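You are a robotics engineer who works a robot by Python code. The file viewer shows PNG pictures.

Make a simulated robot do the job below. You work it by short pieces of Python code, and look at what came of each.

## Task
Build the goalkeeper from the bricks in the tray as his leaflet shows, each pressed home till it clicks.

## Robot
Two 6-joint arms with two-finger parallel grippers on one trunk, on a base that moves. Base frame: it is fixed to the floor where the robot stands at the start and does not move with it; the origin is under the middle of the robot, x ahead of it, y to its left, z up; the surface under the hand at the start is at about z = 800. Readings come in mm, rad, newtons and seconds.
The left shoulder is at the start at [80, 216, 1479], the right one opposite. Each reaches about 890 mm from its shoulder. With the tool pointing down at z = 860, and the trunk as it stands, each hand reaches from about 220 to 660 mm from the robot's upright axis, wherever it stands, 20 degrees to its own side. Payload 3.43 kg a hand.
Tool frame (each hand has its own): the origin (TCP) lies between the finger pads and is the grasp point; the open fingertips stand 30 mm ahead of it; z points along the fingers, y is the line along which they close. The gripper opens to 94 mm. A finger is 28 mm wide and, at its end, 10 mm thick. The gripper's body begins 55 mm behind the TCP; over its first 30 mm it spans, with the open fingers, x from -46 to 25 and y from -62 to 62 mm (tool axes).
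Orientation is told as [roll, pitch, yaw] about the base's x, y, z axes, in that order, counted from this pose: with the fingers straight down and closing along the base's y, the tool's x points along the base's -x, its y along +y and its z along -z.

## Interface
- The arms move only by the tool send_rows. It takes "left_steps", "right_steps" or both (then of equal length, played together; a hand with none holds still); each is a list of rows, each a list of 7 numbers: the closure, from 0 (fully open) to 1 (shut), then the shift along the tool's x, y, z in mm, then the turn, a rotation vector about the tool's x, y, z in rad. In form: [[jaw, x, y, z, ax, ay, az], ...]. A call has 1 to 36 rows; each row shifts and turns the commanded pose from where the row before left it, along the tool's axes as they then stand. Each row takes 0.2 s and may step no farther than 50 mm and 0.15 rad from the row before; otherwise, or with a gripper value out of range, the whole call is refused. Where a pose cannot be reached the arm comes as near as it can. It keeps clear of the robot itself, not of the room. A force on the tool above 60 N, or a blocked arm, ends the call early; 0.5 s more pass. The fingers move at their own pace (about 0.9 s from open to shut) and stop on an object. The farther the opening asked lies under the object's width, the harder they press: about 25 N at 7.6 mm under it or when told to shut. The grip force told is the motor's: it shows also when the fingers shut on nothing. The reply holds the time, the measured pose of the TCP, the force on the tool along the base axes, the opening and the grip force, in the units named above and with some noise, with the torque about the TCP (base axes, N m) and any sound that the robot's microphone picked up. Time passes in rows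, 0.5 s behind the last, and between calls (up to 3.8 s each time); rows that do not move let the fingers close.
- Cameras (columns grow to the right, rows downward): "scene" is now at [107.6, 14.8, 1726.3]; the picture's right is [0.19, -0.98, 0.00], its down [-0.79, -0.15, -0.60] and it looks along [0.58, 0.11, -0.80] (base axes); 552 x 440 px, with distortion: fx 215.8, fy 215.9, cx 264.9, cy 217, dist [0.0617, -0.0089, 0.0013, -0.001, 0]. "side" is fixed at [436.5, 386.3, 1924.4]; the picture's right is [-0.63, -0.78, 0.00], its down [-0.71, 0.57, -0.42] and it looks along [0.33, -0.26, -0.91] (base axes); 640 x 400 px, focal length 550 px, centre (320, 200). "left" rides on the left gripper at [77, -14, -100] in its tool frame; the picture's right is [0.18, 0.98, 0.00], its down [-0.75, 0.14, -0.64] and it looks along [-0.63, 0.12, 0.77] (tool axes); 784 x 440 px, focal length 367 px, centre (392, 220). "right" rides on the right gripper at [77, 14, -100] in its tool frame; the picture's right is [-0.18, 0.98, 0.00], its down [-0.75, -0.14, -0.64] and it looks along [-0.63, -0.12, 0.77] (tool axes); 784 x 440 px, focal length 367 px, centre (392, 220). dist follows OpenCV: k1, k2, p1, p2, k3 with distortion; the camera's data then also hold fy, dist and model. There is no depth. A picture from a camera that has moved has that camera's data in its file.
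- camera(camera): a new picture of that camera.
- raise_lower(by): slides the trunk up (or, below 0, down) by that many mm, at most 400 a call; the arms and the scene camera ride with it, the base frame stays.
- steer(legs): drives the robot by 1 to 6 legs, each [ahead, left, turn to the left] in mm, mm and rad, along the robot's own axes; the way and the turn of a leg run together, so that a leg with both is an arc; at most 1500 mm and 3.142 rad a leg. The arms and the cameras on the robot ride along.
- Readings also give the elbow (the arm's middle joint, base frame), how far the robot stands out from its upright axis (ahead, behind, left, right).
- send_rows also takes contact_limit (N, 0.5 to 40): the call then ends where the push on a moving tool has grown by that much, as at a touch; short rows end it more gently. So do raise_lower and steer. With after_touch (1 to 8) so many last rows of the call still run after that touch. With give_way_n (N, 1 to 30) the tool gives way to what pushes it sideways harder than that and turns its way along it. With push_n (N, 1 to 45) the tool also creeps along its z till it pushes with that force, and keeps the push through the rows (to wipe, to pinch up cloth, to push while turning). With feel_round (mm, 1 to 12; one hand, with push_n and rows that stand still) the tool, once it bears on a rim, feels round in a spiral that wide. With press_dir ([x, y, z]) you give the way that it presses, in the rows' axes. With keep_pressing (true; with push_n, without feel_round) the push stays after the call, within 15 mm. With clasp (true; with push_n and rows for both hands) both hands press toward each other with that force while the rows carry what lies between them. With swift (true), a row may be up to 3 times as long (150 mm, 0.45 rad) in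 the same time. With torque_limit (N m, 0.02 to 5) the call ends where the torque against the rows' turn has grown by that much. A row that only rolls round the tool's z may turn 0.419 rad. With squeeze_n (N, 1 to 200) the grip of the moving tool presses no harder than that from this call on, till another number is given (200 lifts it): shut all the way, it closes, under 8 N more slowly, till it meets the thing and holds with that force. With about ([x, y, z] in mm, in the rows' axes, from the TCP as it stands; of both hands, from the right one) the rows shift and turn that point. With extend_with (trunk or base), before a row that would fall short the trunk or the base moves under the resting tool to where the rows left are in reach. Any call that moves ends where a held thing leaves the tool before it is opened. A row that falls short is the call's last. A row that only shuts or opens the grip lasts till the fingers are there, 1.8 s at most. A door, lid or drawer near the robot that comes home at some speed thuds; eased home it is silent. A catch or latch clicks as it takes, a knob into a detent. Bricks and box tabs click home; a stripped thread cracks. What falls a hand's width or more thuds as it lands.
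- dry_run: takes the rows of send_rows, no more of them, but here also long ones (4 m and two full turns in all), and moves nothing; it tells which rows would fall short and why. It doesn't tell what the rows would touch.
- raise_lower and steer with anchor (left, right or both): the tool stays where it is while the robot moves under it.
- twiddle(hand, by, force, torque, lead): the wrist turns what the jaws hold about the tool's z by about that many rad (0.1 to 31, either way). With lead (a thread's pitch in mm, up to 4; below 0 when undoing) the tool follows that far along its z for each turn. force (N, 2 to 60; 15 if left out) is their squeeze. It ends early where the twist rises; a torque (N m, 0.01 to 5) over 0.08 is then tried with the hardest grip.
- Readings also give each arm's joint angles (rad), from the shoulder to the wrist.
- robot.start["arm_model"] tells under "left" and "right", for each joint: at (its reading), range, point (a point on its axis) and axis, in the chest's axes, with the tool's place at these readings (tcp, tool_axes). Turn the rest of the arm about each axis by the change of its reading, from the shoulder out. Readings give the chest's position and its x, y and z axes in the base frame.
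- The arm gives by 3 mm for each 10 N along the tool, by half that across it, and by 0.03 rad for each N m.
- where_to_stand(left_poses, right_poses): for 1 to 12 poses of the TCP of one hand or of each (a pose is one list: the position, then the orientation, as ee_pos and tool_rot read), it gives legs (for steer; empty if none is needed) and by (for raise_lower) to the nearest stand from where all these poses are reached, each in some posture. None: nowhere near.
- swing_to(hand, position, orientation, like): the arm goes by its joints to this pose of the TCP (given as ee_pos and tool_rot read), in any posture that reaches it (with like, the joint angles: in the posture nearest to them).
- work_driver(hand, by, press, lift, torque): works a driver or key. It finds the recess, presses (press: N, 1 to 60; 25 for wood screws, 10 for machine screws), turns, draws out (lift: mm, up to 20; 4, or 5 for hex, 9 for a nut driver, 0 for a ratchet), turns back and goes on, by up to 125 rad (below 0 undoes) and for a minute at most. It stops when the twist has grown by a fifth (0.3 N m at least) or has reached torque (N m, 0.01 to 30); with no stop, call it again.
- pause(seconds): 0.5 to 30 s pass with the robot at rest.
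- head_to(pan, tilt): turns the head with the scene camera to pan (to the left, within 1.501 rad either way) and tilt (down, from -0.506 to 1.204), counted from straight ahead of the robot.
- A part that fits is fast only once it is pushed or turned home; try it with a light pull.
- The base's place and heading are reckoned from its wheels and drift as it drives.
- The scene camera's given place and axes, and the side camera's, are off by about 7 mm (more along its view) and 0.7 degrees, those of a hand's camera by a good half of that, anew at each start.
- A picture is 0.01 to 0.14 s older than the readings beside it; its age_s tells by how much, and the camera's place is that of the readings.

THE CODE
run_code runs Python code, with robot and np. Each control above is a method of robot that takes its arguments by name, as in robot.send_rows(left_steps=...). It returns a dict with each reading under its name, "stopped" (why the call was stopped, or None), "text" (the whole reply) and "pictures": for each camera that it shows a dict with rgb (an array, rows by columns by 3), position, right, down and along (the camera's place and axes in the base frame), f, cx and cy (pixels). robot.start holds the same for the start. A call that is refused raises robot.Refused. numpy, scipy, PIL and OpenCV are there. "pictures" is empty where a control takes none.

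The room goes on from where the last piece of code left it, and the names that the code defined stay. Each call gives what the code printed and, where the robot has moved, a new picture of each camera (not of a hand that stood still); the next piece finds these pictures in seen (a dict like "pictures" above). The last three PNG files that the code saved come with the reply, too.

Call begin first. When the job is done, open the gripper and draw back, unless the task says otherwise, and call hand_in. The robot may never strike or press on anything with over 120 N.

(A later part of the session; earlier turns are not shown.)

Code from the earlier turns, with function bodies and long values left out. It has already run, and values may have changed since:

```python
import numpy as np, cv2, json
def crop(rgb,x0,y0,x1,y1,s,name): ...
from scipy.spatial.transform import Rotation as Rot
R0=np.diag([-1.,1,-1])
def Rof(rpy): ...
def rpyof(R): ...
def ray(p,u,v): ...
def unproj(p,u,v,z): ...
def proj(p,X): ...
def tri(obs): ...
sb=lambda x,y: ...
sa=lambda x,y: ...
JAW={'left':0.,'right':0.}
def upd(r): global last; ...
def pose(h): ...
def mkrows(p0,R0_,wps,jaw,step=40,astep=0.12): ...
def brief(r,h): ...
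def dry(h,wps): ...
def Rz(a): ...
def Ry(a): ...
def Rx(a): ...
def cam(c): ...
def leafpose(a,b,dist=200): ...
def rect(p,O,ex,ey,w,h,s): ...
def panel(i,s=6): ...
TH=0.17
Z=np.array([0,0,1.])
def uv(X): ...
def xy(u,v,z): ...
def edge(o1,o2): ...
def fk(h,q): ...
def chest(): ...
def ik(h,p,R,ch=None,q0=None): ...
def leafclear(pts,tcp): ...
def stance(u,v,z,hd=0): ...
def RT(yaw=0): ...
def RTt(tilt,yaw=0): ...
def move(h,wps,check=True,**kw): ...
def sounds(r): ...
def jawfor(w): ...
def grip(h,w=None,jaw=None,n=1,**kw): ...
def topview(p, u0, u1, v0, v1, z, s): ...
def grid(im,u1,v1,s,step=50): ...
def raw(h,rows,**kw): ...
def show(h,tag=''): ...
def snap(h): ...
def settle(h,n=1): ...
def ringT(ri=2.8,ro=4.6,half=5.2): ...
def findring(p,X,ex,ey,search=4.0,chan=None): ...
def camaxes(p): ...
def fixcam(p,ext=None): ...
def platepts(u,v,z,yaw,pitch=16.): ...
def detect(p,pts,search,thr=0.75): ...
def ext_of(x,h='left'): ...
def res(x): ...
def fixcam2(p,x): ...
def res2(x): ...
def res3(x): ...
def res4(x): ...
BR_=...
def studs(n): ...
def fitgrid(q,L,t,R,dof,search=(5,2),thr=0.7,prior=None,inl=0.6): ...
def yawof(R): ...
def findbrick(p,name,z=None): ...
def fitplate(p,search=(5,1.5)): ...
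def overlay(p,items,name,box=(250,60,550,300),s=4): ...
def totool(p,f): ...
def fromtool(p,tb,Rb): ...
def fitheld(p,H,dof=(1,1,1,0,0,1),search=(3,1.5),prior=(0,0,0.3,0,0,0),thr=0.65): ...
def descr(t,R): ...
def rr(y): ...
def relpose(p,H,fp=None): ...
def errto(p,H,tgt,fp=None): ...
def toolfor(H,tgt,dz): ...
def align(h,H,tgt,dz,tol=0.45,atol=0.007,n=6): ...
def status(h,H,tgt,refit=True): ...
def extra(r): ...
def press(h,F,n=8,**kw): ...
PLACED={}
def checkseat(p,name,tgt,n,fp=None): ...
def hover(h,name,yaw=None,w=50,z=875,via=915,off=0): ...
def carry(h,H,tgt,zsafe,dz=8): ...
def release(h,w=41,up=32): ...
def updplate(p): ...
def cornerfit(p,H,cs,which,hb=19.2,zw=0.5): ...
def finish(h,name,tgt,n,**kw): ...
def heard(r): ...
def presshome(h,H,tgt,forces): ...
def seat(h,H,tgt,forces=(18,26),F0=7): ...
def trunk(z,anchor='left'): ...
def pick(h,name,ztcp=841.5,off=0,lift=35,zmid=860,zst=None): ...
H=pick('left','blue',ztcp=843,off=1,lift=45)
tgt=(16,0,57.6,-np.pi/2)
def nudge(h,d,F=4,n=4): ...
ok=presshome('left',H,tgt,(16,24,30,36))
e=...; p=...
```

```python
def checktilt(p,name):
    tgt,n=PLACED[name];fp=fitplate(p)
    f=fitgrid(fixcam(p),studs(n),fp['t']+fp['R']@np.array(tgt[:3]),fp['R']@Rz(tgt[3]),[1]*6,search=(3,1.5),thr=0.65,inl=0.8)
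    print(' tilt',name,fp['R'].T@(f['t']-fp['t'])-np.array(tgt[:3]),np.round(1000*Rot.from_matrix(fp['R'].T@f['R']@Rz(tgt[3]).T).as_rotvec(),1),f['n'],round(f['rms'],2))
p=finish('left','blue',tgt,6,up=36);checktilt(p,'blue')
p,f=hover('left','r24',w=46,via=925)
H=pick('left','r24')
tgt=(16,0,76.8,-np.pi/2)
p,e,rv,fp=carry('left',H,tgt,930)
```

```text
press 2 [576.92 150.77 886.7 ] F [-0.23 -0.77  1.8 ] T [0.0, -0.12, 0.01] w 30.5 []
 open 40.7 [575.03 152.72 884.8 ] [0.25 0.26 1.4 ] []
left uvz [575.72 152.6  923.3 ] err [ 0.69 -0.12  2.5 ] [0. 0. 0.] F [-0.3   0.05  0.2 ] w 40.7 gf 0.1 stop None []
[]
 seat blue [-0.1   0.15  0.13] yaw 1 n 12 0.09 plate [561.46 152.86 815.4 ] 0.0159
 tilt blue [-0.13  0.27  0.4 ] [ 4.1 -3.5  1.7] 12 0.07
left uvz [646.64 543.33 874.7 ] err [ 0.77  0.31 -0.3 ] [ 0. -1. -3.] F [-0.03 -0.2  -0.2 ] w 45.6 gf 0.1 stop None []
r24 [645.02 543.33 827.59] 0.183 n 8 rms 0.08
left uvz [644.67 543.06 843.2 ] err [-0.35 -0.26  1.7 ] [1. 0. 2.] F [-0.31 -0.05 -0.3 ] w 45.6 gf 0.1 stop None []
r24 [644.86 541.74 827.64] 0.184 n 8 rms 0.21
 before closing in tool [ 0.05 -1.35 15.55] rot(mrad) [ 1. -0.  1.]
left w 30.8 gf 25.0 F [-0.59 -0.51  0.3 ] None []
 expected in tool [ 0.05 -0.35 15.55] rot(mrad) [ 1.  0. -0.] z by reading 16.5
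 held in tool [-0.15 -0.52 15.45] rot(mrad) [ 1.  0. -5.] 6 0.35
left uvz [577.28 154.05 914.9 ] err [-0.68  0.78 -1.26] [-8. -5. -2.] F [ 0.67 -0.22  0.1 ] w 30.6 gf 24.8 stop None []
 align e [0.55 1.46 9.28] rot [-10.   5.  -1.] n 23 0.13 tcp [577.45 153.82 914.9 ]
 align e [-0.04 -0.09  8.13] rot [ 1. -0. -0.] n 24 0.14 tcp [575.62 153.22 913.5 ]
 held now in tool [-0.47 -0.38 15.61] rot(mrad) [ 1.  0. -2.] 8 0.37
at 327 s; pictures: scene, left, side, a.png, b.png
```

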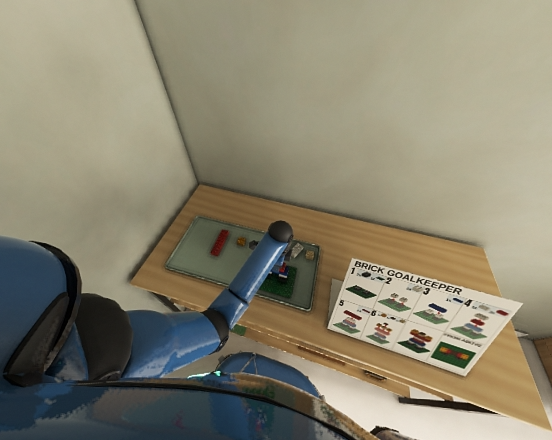

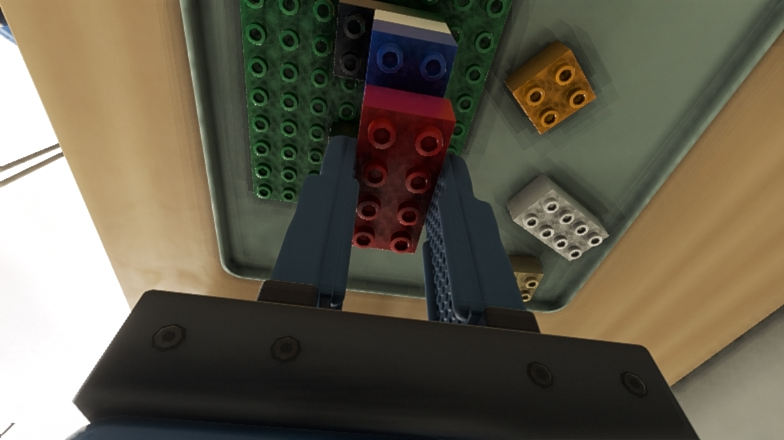

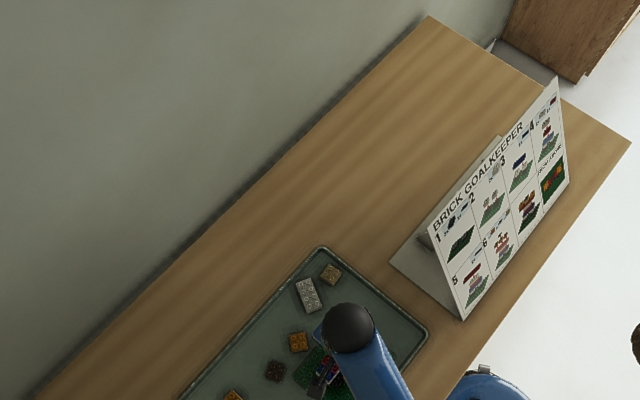

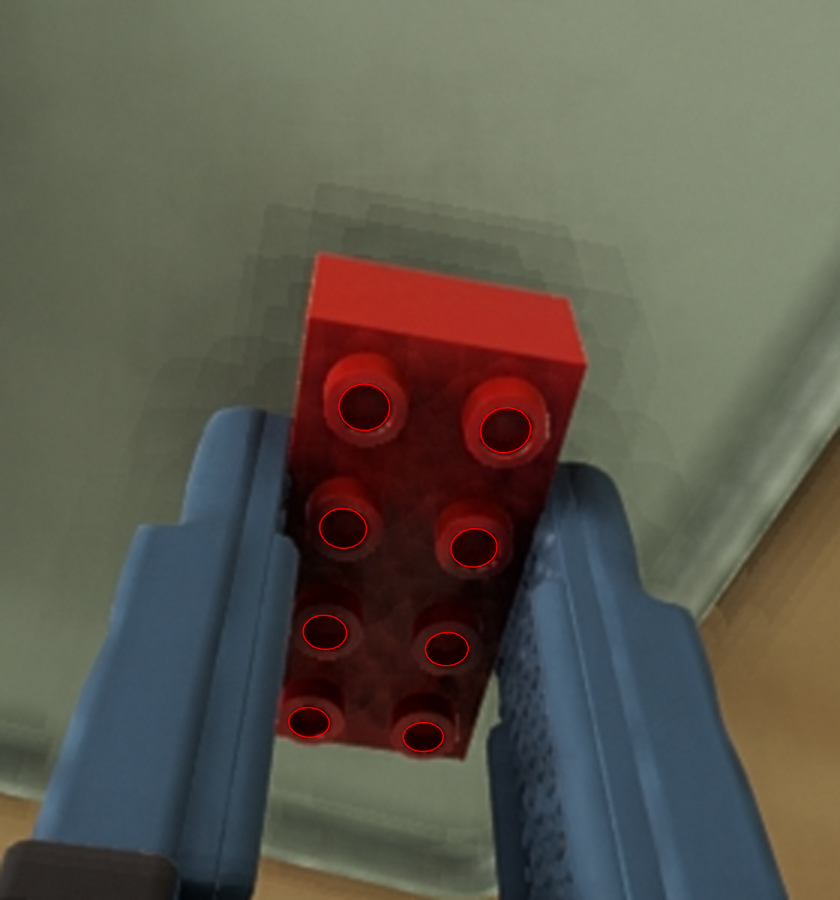

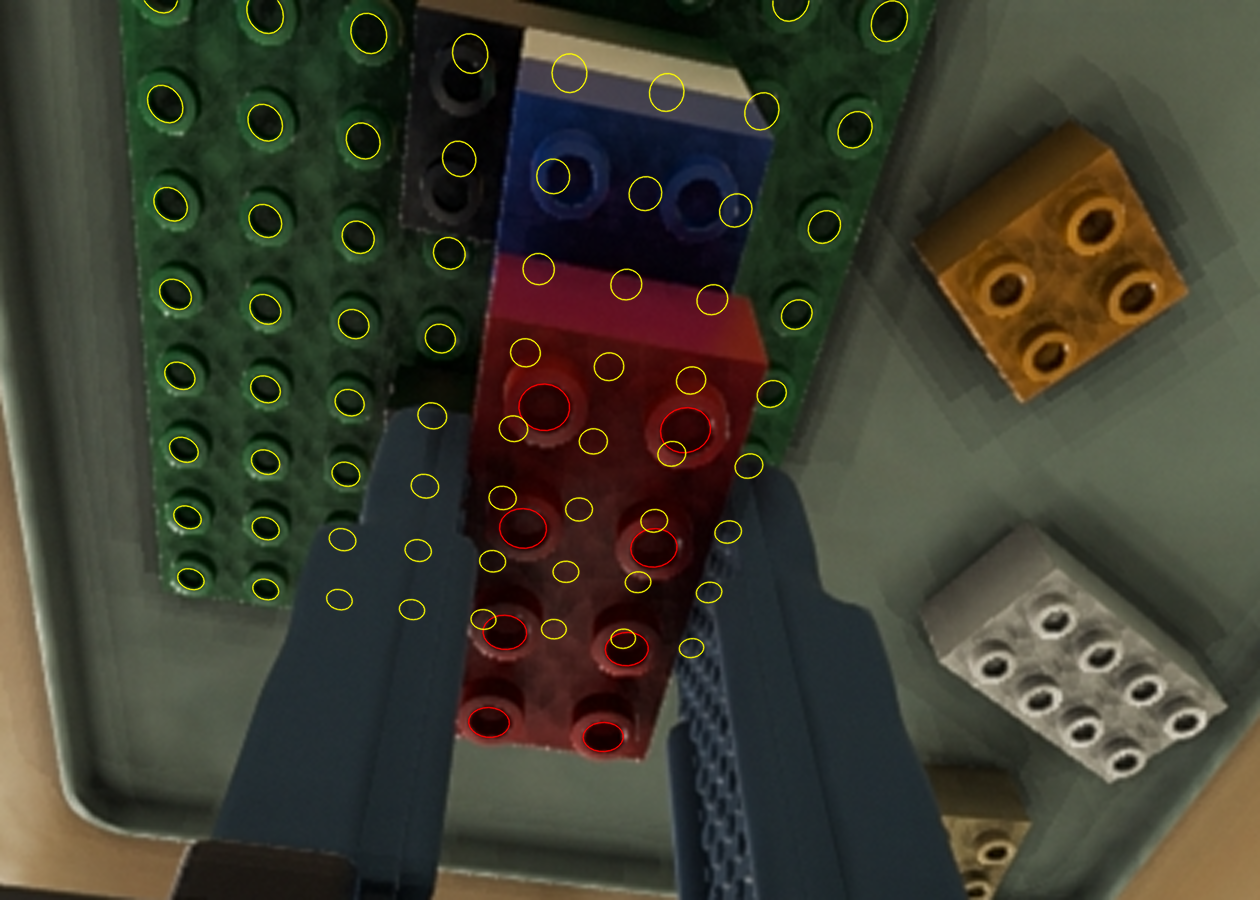

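```python
def seat(h,H,tgt,forces=(18,26),F0=7):
    pp,RR=pose(h)
    r=move(h,[(pp-Z*13,RR)],step=1,contact_limit=3.5)
    p,fp,e=status(h,H,tgt,False)
    if np.abs(e[:2]).max()>1.8: print('OFF');return False
    r=press(h,4,n=4);p,fp,e=status(h,H,tgt,False)
    for k in range(3):
        if e[2]>3.3 and np.abs(e[:2]).max()>0.3:
            r=nudge(h,xy(-e[0]*1.2,-e[1]*1.2,0));p,fp,e=status(h,H,tgt,False)
    r=press(h,F0,n=6)
    p,fp,e=status(h,H,tgt,False)
    if heard(r): return True
    if e[2]>3.5: print('NOT ENTERED');return False
    return presshome(h,H,tgt,forces)
ok=seat('left',H,tgt,forces=(24,30,36),F0=10);print(ok)
if ok: p=finish('left','r24',tgt,4,up=36);checktilt(p,'r24')
```

```text
left uvz [577.59 151.67 910.6 ] err [ 1.97 -1.55 10.1 ] [-0.  2.  0.] F [-0.56  0.3   0.5 ] w 30.6 gf 25.2 stop stopped in row 5 (left hand): the force on the tool changed by as much as was asked; the c []
 status e [ 0.48 -0.4   4.42] rot [ 0.  1. -1.] plate [561.41 152.22 813.79] 0.0166 n 24
press 4 [577.68 151.65 910.6 ] F [-0.7   1.24  4.4 ] T [-0.09, 0.09, -0.04] w 30.6 []
 status e [ 0.34 -0.29  4.43] rot [-3. -2. -1.] plate [561.46 152.17 813.81] 0.0163 n 23
nudge [-0.41  0.35  0.  ] [575.42 152.65 910.6 ] F [-0.72  1.14  3.3 ] []
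 status e [-0.5   0.32  3.49] rot [-1. -3.  0.] plate [560.25 152.67 814.72] 0.0178 n 24
nudge [ 0.6  -0.38  0.  ] [575.5  152.53 910.3 ] F [-2.04 -0.06  3.4 ] []
 status e [-0.53  0.25  3.35] rot [ 1. -3.  1.] plate [560.35 152.45 814.57] 0.0171 n 23
nudge [ 0.64 -0.3   0.  ] [575.8  152.48 910.3 ] F [-2.    1.97  3.5 ] []
 status e [-0.23  0.2   3.27] rot [2. 2. 0.] plate [560.45 152.4  814.61] 0.0159 n 25
press 10 [575.88 152.37 910.2 ] F [-3.36  2.91 10.4 ] T [0.03, 0.17, 0.03] w 30.6 []
 status e [-0.26  0.23  3.15] rot [1. 1. 1.] plate [560.51 152.29 814.65] 0.0153 n 24
press 24 [577.54 152.59 906.1 ] F [-4.54  5.45 24.5 ] T [-0.1, 0.29, 0.04] w 30.9 ['heard: click']
 status e [-0.29  0.21  0.3 ] rot [-0. -1.  1.] plate [562.2  152.43 813.4 ] 0.0173 n 24
True
press 2 [576.73 150.8  906.2 ] F [ 0.34 -0.97  2.4 ] T [-0.06, 0.04, -0.04] w 30.7 []
 open 40.6 [575.91 151.96 905.9 ] [-0.3  -0.56  1.2 ] []
left uvz [577.03 151.97 941.7 ] err [ 1.12  0.01 -0.2 ] [0. 0. 0.] F [-0.33 -0.15 -0.1 ] w 40.6 gf 0.2 stop None []
[]
 seat r24 [-0.19  0.16  0.26] yaw 0 n 8 0.09 plate [562.11 151.34 813.83] 0.0125
 tilt r24 [-0.21  0.29  0.51] [ 4.2 -7.   0.4] 8 0.06
at 341 s; pictures: scene, left, side
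```

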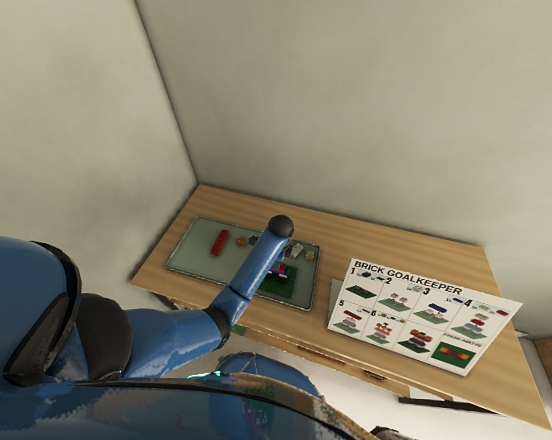

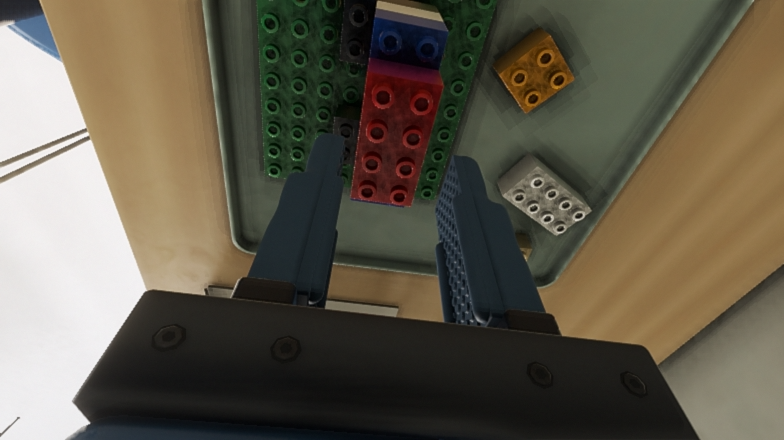

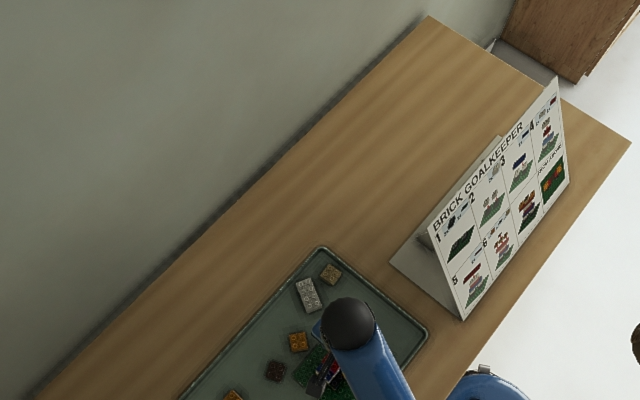

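```python
def seat(h,H,tgt,forces=(18,26),F0=7):
    pp,RR=pose(h)
    r=move(h,[(pp-Z*13,RR)],step=1,contact_limit=3.5)
    p,fp,e=status(h,H,tgt,False)
    if np.abs(e[:2]).max()>1.8: print('OFF');return False
    r=press(h,4,n=4);p,fp,e=status(h,H,tgt,False)
    for k in range(3):
        if e[2]>3.6 and np.abs(e[:2]).max()>0.25:
            r=nudge(h,xy(-e[0]*1.1,-e[1]*1.1,0));p,fp,e=status(h,H,tgt,False)
    r=press(h,F0,n=6)
    p,fp,e=status(h,H,tgt,False)
    if heard(r): return True
    if e[2]>3.6: print('NOT ENTERED');return False
    return presshome(h,H,tgt,forces)
def putdown(h,name,u_,v_,a,ztcp,zsafe):
    pp,RR=pose(h)
    move(h,[(np.r_[pp[:2],max(zsafe,pp[2])],RR),(xy(u_,v_,max(zsafe,pp[2])),RT(a)),(xy(u_,v_,ztcp+10),RT(a))],step=25,astep=0.1,quiet=True)
    r=move(h,[(xy(u_,v_,ztcp-6),RT(a))],step=1.2,contact_limit=2.5)
    assert r['stopped']
    grip(h,w=46);pp,RR=pose(h);move(h,[(pp+Z*36,RR)],step=10,quiet=True);settle(h)
    BR_[name][:3]=[u_,v_,a];f=findbrick(snap(h),name);BR_[name][:3]=[*uv(f['t'])[:2],yawof(f['R'])]
p,f=hover('left','o1',w=42,via=940)
H=pick('left','o1',ztcp=843)
putdown('left','o1',560,340,0,843,915)
```

```text
left uvz [659.25 177.63 875.6 ] err [ 0.64 -0.79  0.6 ] [1. 3. 2.] F [0.37 0.95 0.4 ] w 42.2 gf 0.0 stop None []
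o1 [657.99 177.3  827.53] -0.656 n 4 rms 0.07
left uvz [657.79 176.76 843.2 ] err [-0.2  -0.54  0.2 ] [ 3.  2. -1.] F [ 1.12 -0.6  -0.3 ] w 42.2 gf 0.2 stop None []
o1 [658.36 177.81 826.59] -0.661 n 4 rms 0.29
 before closing in tool [ 0.13  1.16 16.62] rot(mrad) [ 1. -3.  4.]
left w 30.8 gf 25.0 F [ 0.28  0.46 -0.6 ] None []
 expected in tool [ 0.13 -0.35 16.62] rot(mrad) [-1. -1.  0.] z by reading 16.5
left uvz [560.97 339.18 843.9 ] err [ 0.97 -0.82  6.9 ] [-2. -5. -0.] F [-0.21  1.15  0.2 ] w 30.8 gf 25.3 stop stopped in row 10 (left hand): the force on the tool changed by as much as was asked; the  []
left w 45.5 gf 0.0 F [ 0.06 -0.21 -0.1 ] None []
o1 [560.23 339.41 826.48] 0.003 n 4 rms 0.04
at 356 s; pictures: scene, left, side, a.png
```

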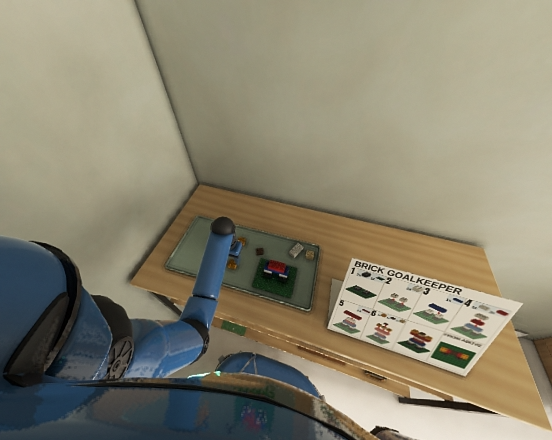

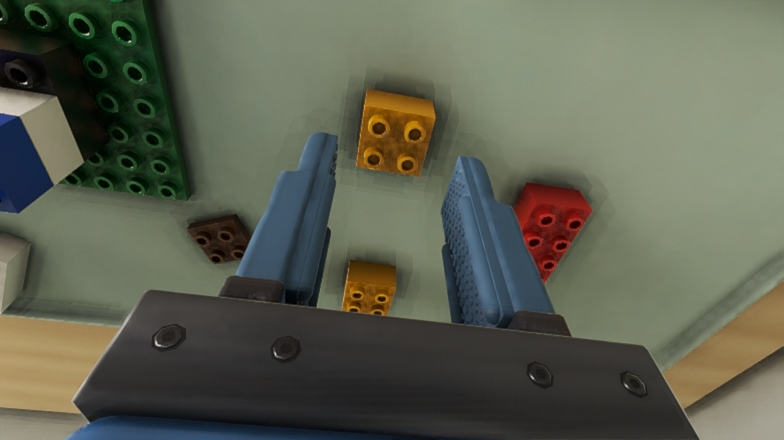

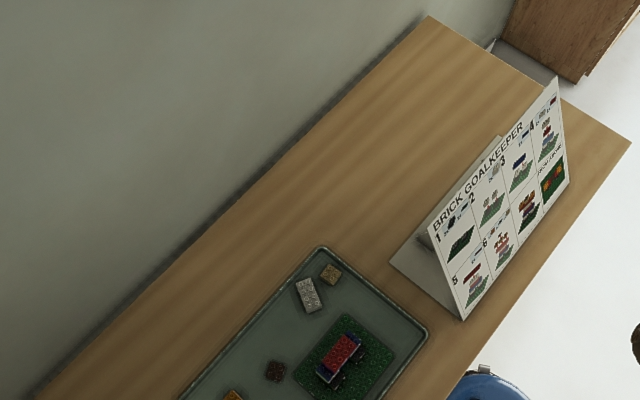

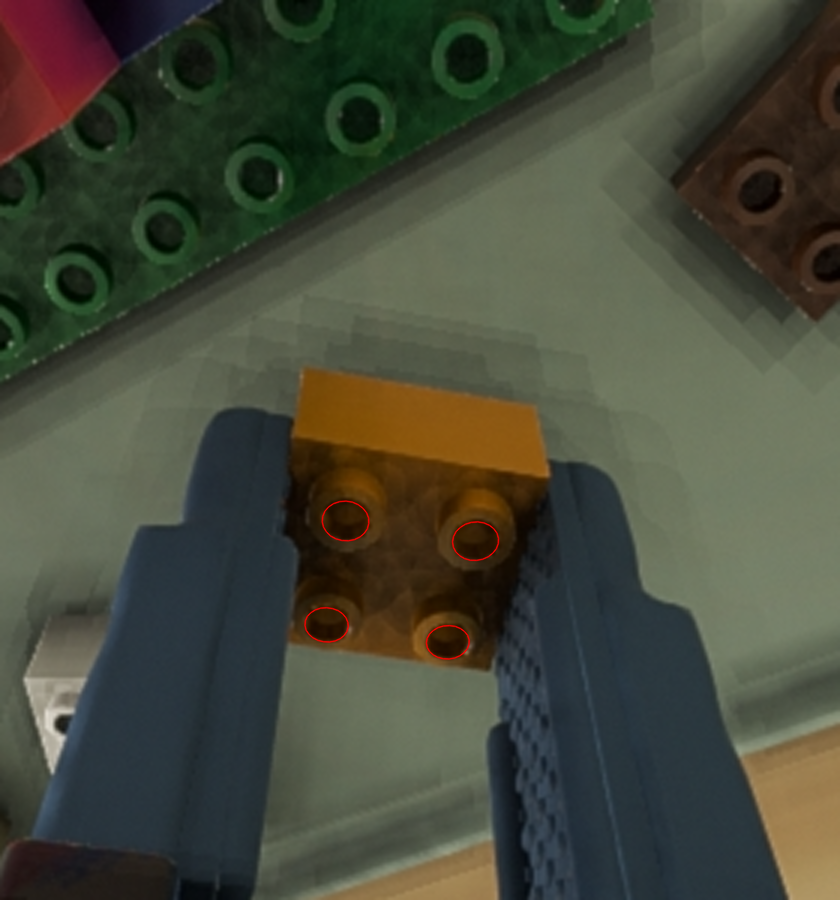

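```python
def pickplate(h,name='br'):
    u_,v_,a,n=BR_[name];c=xy(u_,v_,0)
    move(h,[(c+Z*848,RT(a))],step=10,quiet=True);settle(h)
    p=snap(h);f=findbrick(p,name);c=f['t'].copy();c[2]=0;BR_[name][:3]=[*uv(c)[:2],yawof(f['R'])]
    r=move(h,[(c+Z*829,RT(a))],step=1.5,contact_limit=2.5)
    pp,RR=pose(h);assert r['stopped'] and pp[2]<836
    z0=pp[2]
    raw(h,[[JAW[h],0,0,-0.8,0,0,0]]);show(h,'backed')
    p=snap(h);f=findbrick(p,name);t0,R0_=totool(p,f);print(' before closing',descr(t0,R0_))
    r=grip(h,jaw=1)
    if not 28<r[h+'_gripper_width']<33: raise RuntimeError('grip width')
    pp,RR=pose(h)
    H=dict(n=n,name=name,t=np.array([t0[0],-0.35,t0[2]]),R=RR.T@Rz(TH+yawof(RR@R0)))
    move(h,[(pp+Z*30,RR)],step=6,quiet=True);settle(h)
    p=snap(h);f=fitheld(p,H,prior=(0,0,1.0,0,0,0),thr=0.55)
    if f: print(' held',descr(*totool(p,f)),f['n'],round(f['rms'],2))
    overlay(p,[(studs(n),*fromtool(p,H['t'],H['R']),(255,0,0))],'a.png',(300,80,500,240),5)
    return H
move('left',[(xy(580,330,935),RT())],step=20,quiet=True)
p,f=hover('left','br',w=44,via=935,z=870)
H=pickplate('left')
```

```text
left uvz [653.89 248.05 870.1 ] err [-1.3 -1.1  0.1] [-1. -2. -5.] F [-0.23  0.44  0.  ] w 43.5 gf 0.1 stop None []
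br [654.77 248.4  813.39] 0.429 n 4 rms 0.07
br [655.05 248.59 813.33] 0.43 n 4 rms 0.1
left uvz [654.98 247.86 833.2 ] err [-0.07 -0.72  4.2 ] [0. 2. 2.] F [-0.44  0.38  1.1 ] w 43.5 gf 0.4 stop stopped in row 12 (left hand): the force on the tool changed by as much as was asked; the  []
backed [654.17 247.9  835.  ] [ -1.   2. 431.] [0.21 0.06 0.1 ] [ 101.   74. 1409.]
br [654.73 248.25 814.11] 0.433 n 4 rms 0.25
 before closing in tool [-0.7   0.11 20.89] rot(mrad) [-1. -2. -2.]
left w 30.9 gf 24.8 F [-0.95 -0.24 -0.5 ] None []
 held in tool [-0.83 -0.38 21.02] rot(mrad) [-1. -2. -7.] 2 0.38
at 367 s; pictures: scene, left, side, a.png
```

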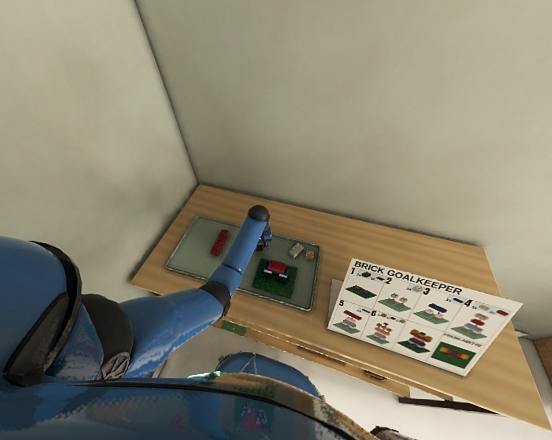

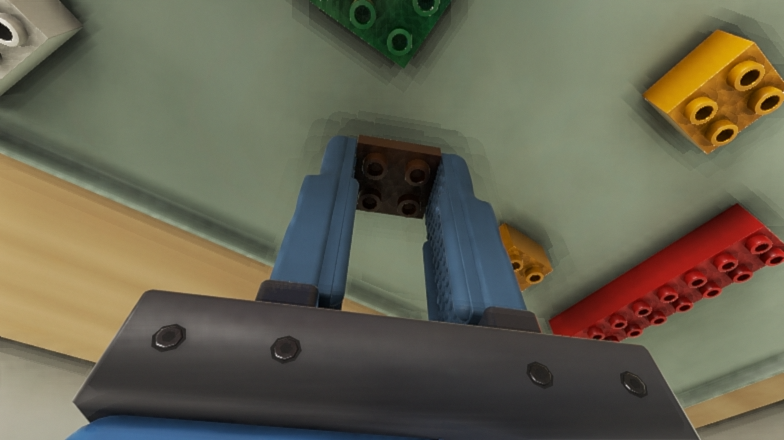

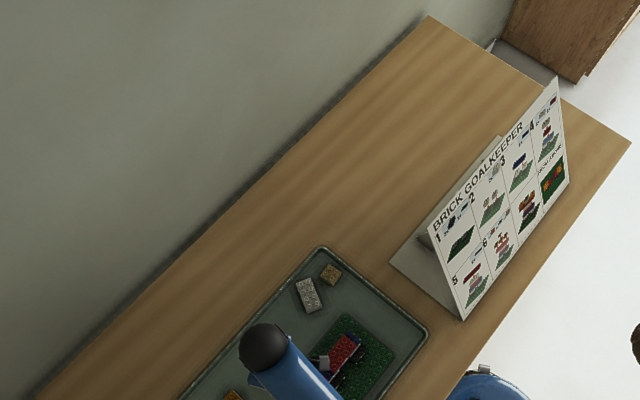

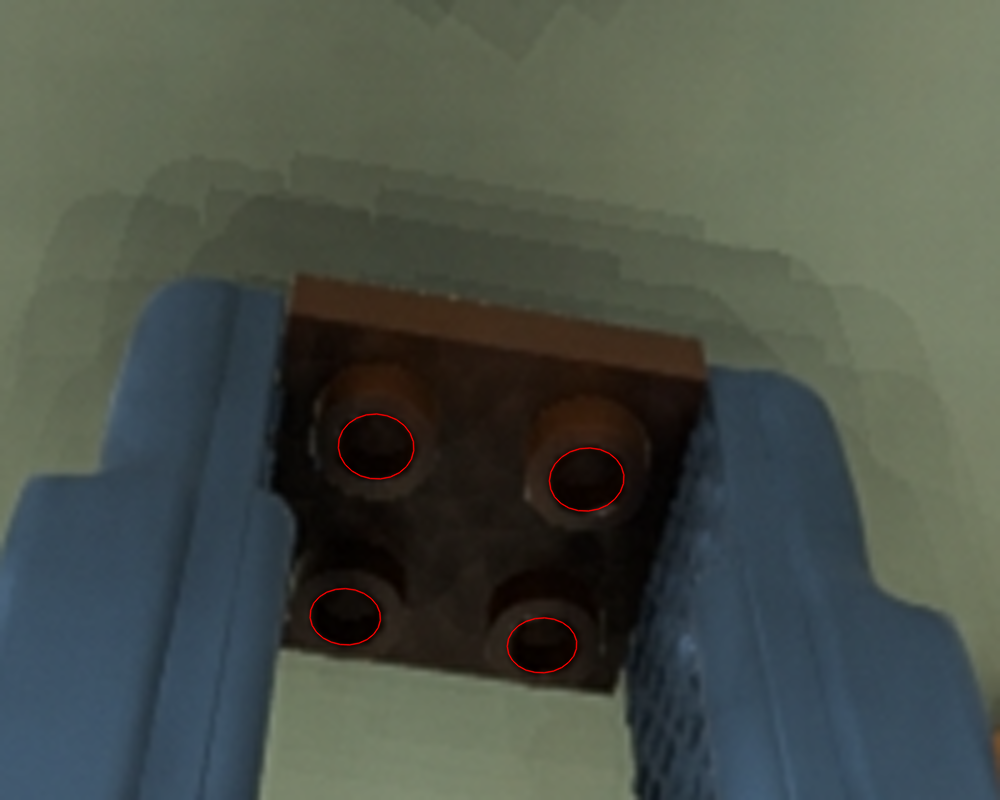

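```python
putdown('left','br',600,530,0,835,885)
move('left',[(xy(620,450,935),RT())],step=25,quiet=True)
p,f=hover('left','w24',w=43,via=940,z=878)
H=pick('left','w24',lift=45)
tgt=(16-0.15,0.1,96.0+0.2,-np.pi/2)
p,e,rv,fp=carry('left',H,tgt,948)
```

```text
left uvz [600.2 530.5 834.3] err [0.2 0.5 5.3] [ 0. -4.  0.] F [-0.69 -0.49  1.4 ] w 30.9 gf 25.3 stop stopped in row 11 (left hand): the force on the tool changed by as much as was asked; the  []
left w 46.0 gf 0.1 F [-0.03  0.41 -0.4 ] None []
br [598.94 529.71 815.7 ] 0.012 n 4 rms 0.07
left uvz [706.59  94.01 878.2 ] err [ 1.61 -0.22  0.2 ] [-4.  2. -1.] F [-0.26 -0.36  0.3 ] w 42.8 gf 0.0 stop None []
w24 [705.64  93.39 826.23] -0.467 n 8 rms 0.06
left uvz [706.88  92.75 842.1 ] err [ 1.24 -0.64  0.6 ] [ 6. -2. -3.] F [-0.32 -0.66  0.3 ] w 42.8 gf 0.1 stop None []
w24 [706.4   93.29 827.55] -0.468 n 8 rms 0.25
 before closing in tool [ 0.66  0.18 14.56] rot(mrad) [ 6. -1. -2.]
left w 30.5 gf 25.2 F [ 1.82 -0.01  0.4 ] None []
 expected in tool [ 0.66 -0.35 14.56] rot(mrad) [ 6. -1. -0.] z by reading 14.1
 held in tool [ 1.53 -0.5  14.35] rot(mrad) [ 6. -1.  0.] 6 0.45
left uvz [576.64 150.31 935.9 ] err [-1.75  0.2   1.45] [ 4. -1.  2.] F [-0.63 -0.1   0.1 ] w 30.5 gf 24.9 stop None []
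 align e [ 0.05  0.17 10.3 ] rot [-3.  5.  2.] n 23 0.13 tcp [576.56 150.42 936.  ]
 align e [0.39 0.01 8.13] rot [-1.  8.  1.] n 22 0.15 tcp [578.17 150.35 931.7 ]
 held now in tool [ 1.47 -0.43 14.23] rot(mrad) [ 6. -1. -1.] 7 0.34
at 391 s; pictures: scene, left, side, a.png, b.png
```

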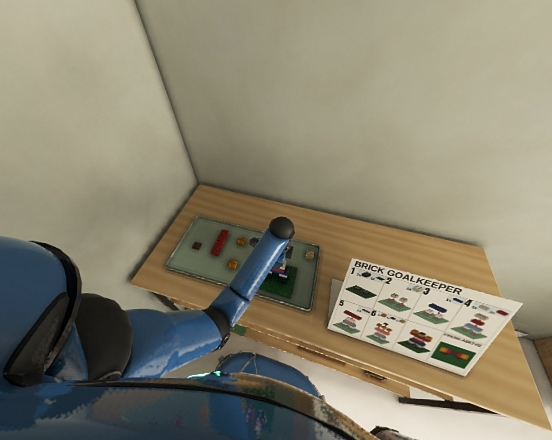

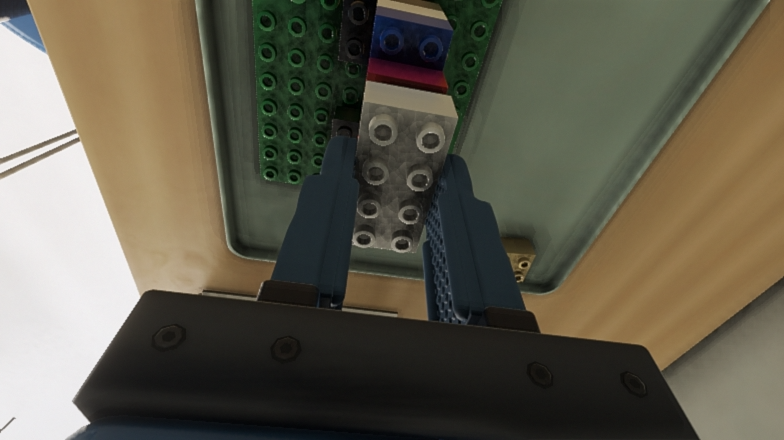

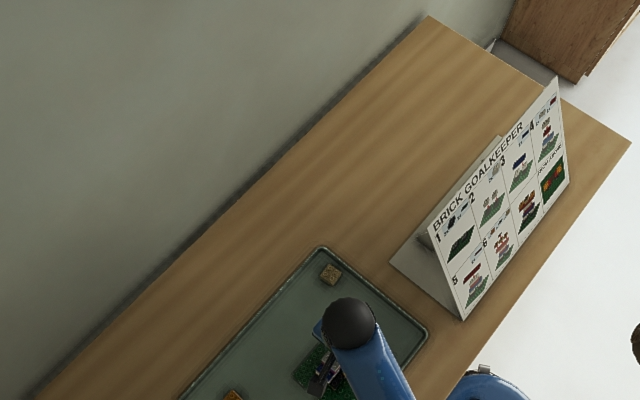

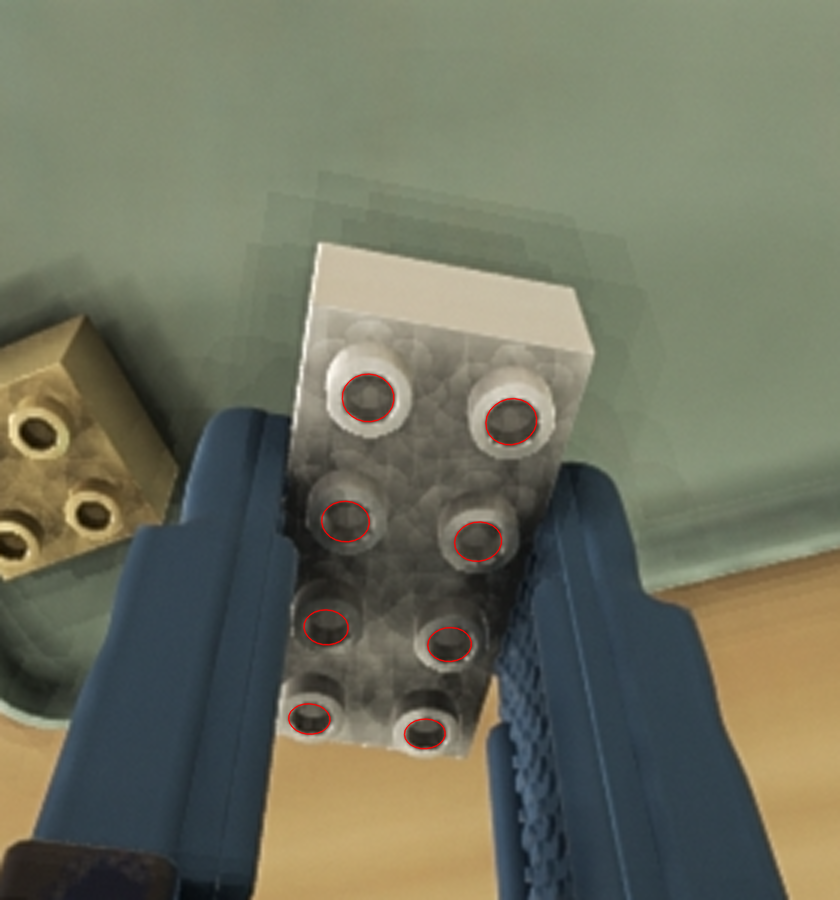

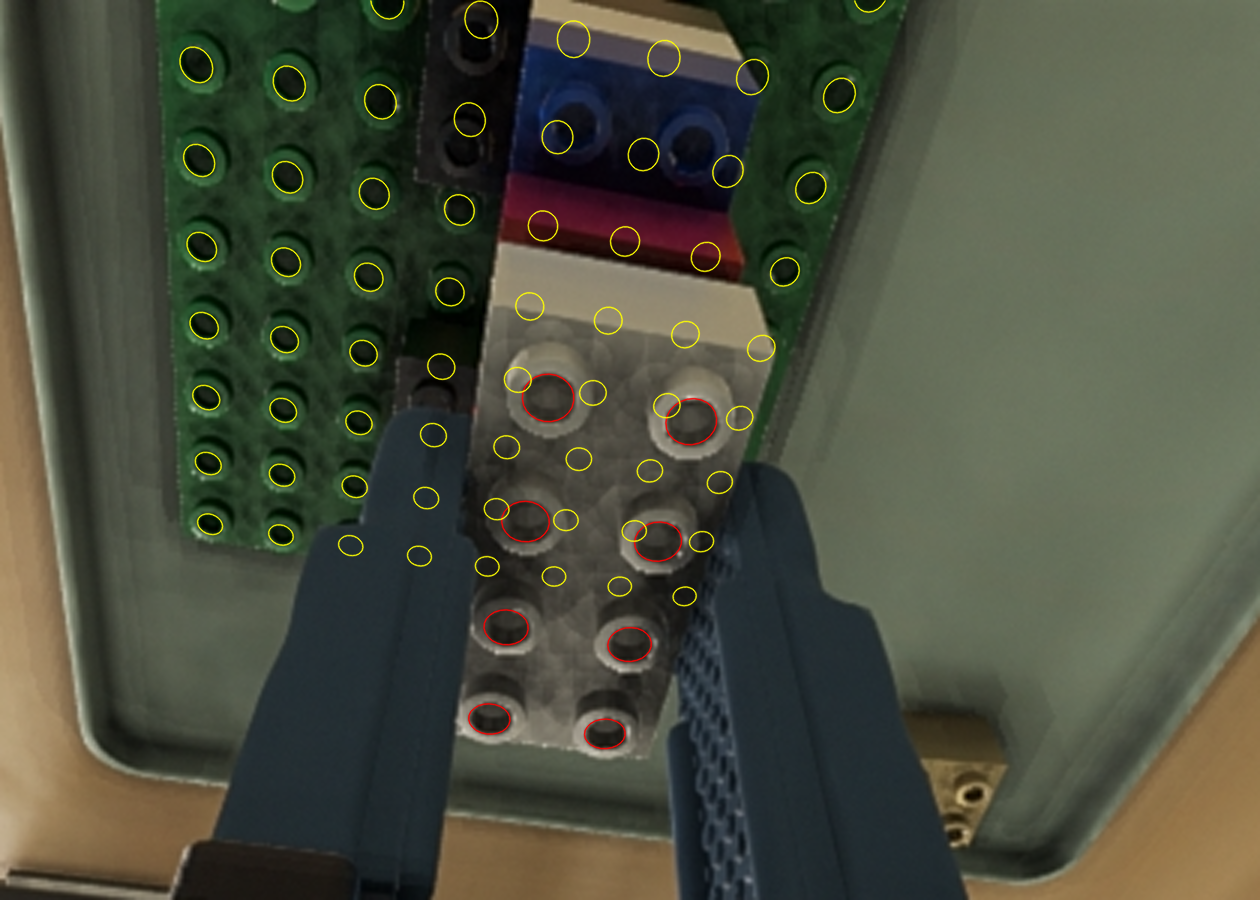

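```python
ok=seat('left',H,tgt,forces=(24,30,36),F0=10);print(ok)
if ok: p=finish('left','w24',(16,0,96.0,-np.pi/2),4,up=28);checktilt(p,'w24')
```

```text
left uvz [577.44 149.06 928.9 ] err [-0.73 -1.3  10.2 ] [ 0. -2. -0.] F [-0.16  0.23 -0.1 ] w 30.5 gf 24.6 stop stopped in row 7 (left hand): the force on the tool changed by as much as was asked; the c []
 status e [-0.02 -0.58  4.01] rot [-3.  4.  2.] plate [561.92 151.59 814.24] 0.0124 n 23
press 4 [577.36 149.17 928.9 ] F [-0.69  0.73  5.2 ] T [0.14, 0.09, 0.0] w 30.5 []
 status e [-0.09 -0.62  4.14] rot [0. 2. 2.] plate [562.26 151.37 814.07] 0.0122 n 22
nudge [0.1  0.68 0.  ] [578.74 148.93 927.5 ] F [-0.76 -0.28  5.2 ] []
 status e [-0.36  0.36  3.41] rot [-8.  0. -2.] plate [563.64 150.31 813.42] 0.0155 n 23
press 10 [578.64 148.95 927.3 ] F [-1.84 -0.09  8.8 ] T [0.06, 0.03, -0.01] w 30.5 []
 status e [-0.28  0.29  3.04] rot [-6. -1. -2.] plate [563.48 150.47 813.59] 0.0177 n 23
press 24 [577.59 149.94 924.5 ] F [-1.45  2.79 25.8 ] T [0.09, 0.2, -0.01] w 30.5 ['heard: click']
 status e [-0.12  0.2  -0.21] rot [-4. -1. -2.] plate [562.62 151.54 813.99] 0.0183 n 23
True
press 2 [577.61 150.04 924.6 ] F [ 0.49 -0.08  2.7 ] T [0.05, -0.04, -0.05] w 30.5 []
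 open 40.4 [577.88 150.4  922.5 ] [ 0.33 -0.46 -0.3 ] []
left uvz [577.76 149.71 952.2 ] err [-0.12 -0.69  1.7 ] [ 0. -2.  0.] F [ 0.51 -0.59  0.7 ] w 40.4 gf 0.0 stop None []
[]
 seat w24 [-0.31  0.27  0.25] yaw 1 n 8 0.12 plate [563.08 150.49 814.37] 0.0172
 tilt w24 [-0.31  0.23  0.18] [ -1.1 -10.2   1.9] 8 0.08
at 402 s; pictures: scene, left, side
```

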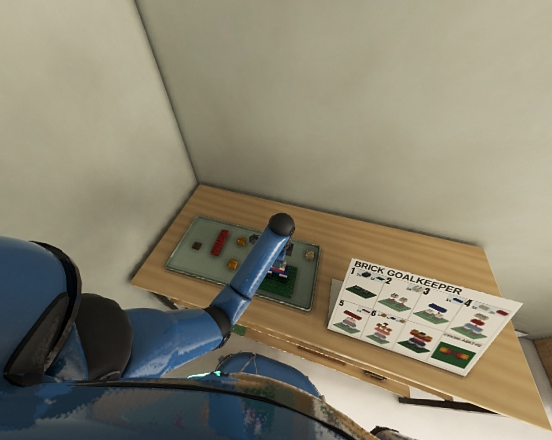

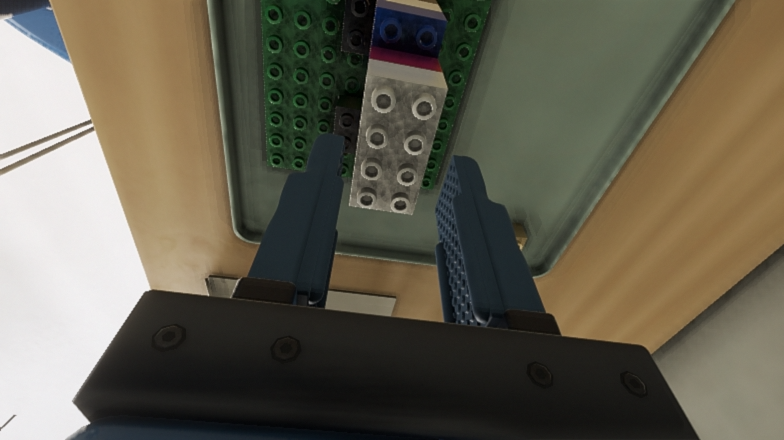

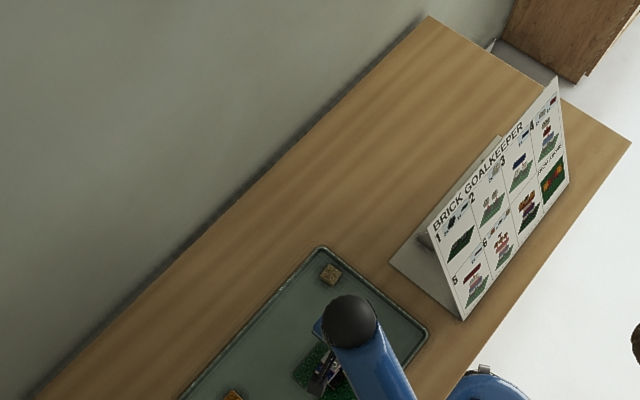

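```python
trunk(1445,anchor=None)
p,f=hover('left','r28',w=46,via=965)
H=pick('left','r28',lift=45)
tgt=(16-0.25,0.2,115.2+0.2,-np.pi/2)
p,e,rv,fp=carry('left',H,tgt,968)
```

```text
trunk None [ 102.63   74.21 1444.2 ] [578.24 150.14 987.7 ]
left uvz [644.74 434.69 876.  ] err [ 0.64 -0.5   1.  ] [ 1.  3. -3.] F [-0.63 -0.1   0.6 ] w 45.8 gf 0.0 stop None []
r28 [644.29 434.05 826.26] 0.019 n 15 rms 0.13
left uvz [644.99 433.83 841.9 ] err [ 0.71 -0.21  0.4 ] [ 3. -1.  1.] F [ 0.43  0.74 -0.6 ] w 45.8 gf 0.0 stop None []
r28 [644.24 435.   826.33] 0.018 n 16 rms 0.26
 before closing in tool [ 0.75  1.14 15.57] rot(mrad) [3. 1. 2.]
left w 30.6 gf 25.4 F [ 0.13 -0.43  0.7 ] None []
 expected in tool [ 0.75 -0.35 15.57] rot(mrad) [3. 1. 0.] z by reading 14.6
 held in tool [ 0.62 -0.41 14.54] rot(mrad) [ 3.  1. -6.] 13 0.28
left uvz [579.76 151.91 954.4 ] err [0.56 1.54 0.56] [-2. -7. -2.] F [-0.74  0.43 -0.4 ] w 30.6 gf 24.6 stop None []
 align e [ 1.34  0.79 10.69] rot [-2.  4. -1.] n 20 0.1 tcp [579.54 151.84 954.6 ]
 align e [-0.65 -0.98  8.49] rot [-2.  1. -0.] n 18 0.09 tcp [576.68 148.78 951.7 ]
 align e [0.28 0.32 8.14] rot [-3.  0. -1.] n 20 0.08 tcp [578.13 151.27 952.2 ]
 held now in tool [ 0.52 -0.38 14.4 ] rot(mrad) [ 3.  1. -5.] 16 0.32
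at 419 s; pictures: scene, right, left, side, a.png, b.png
```

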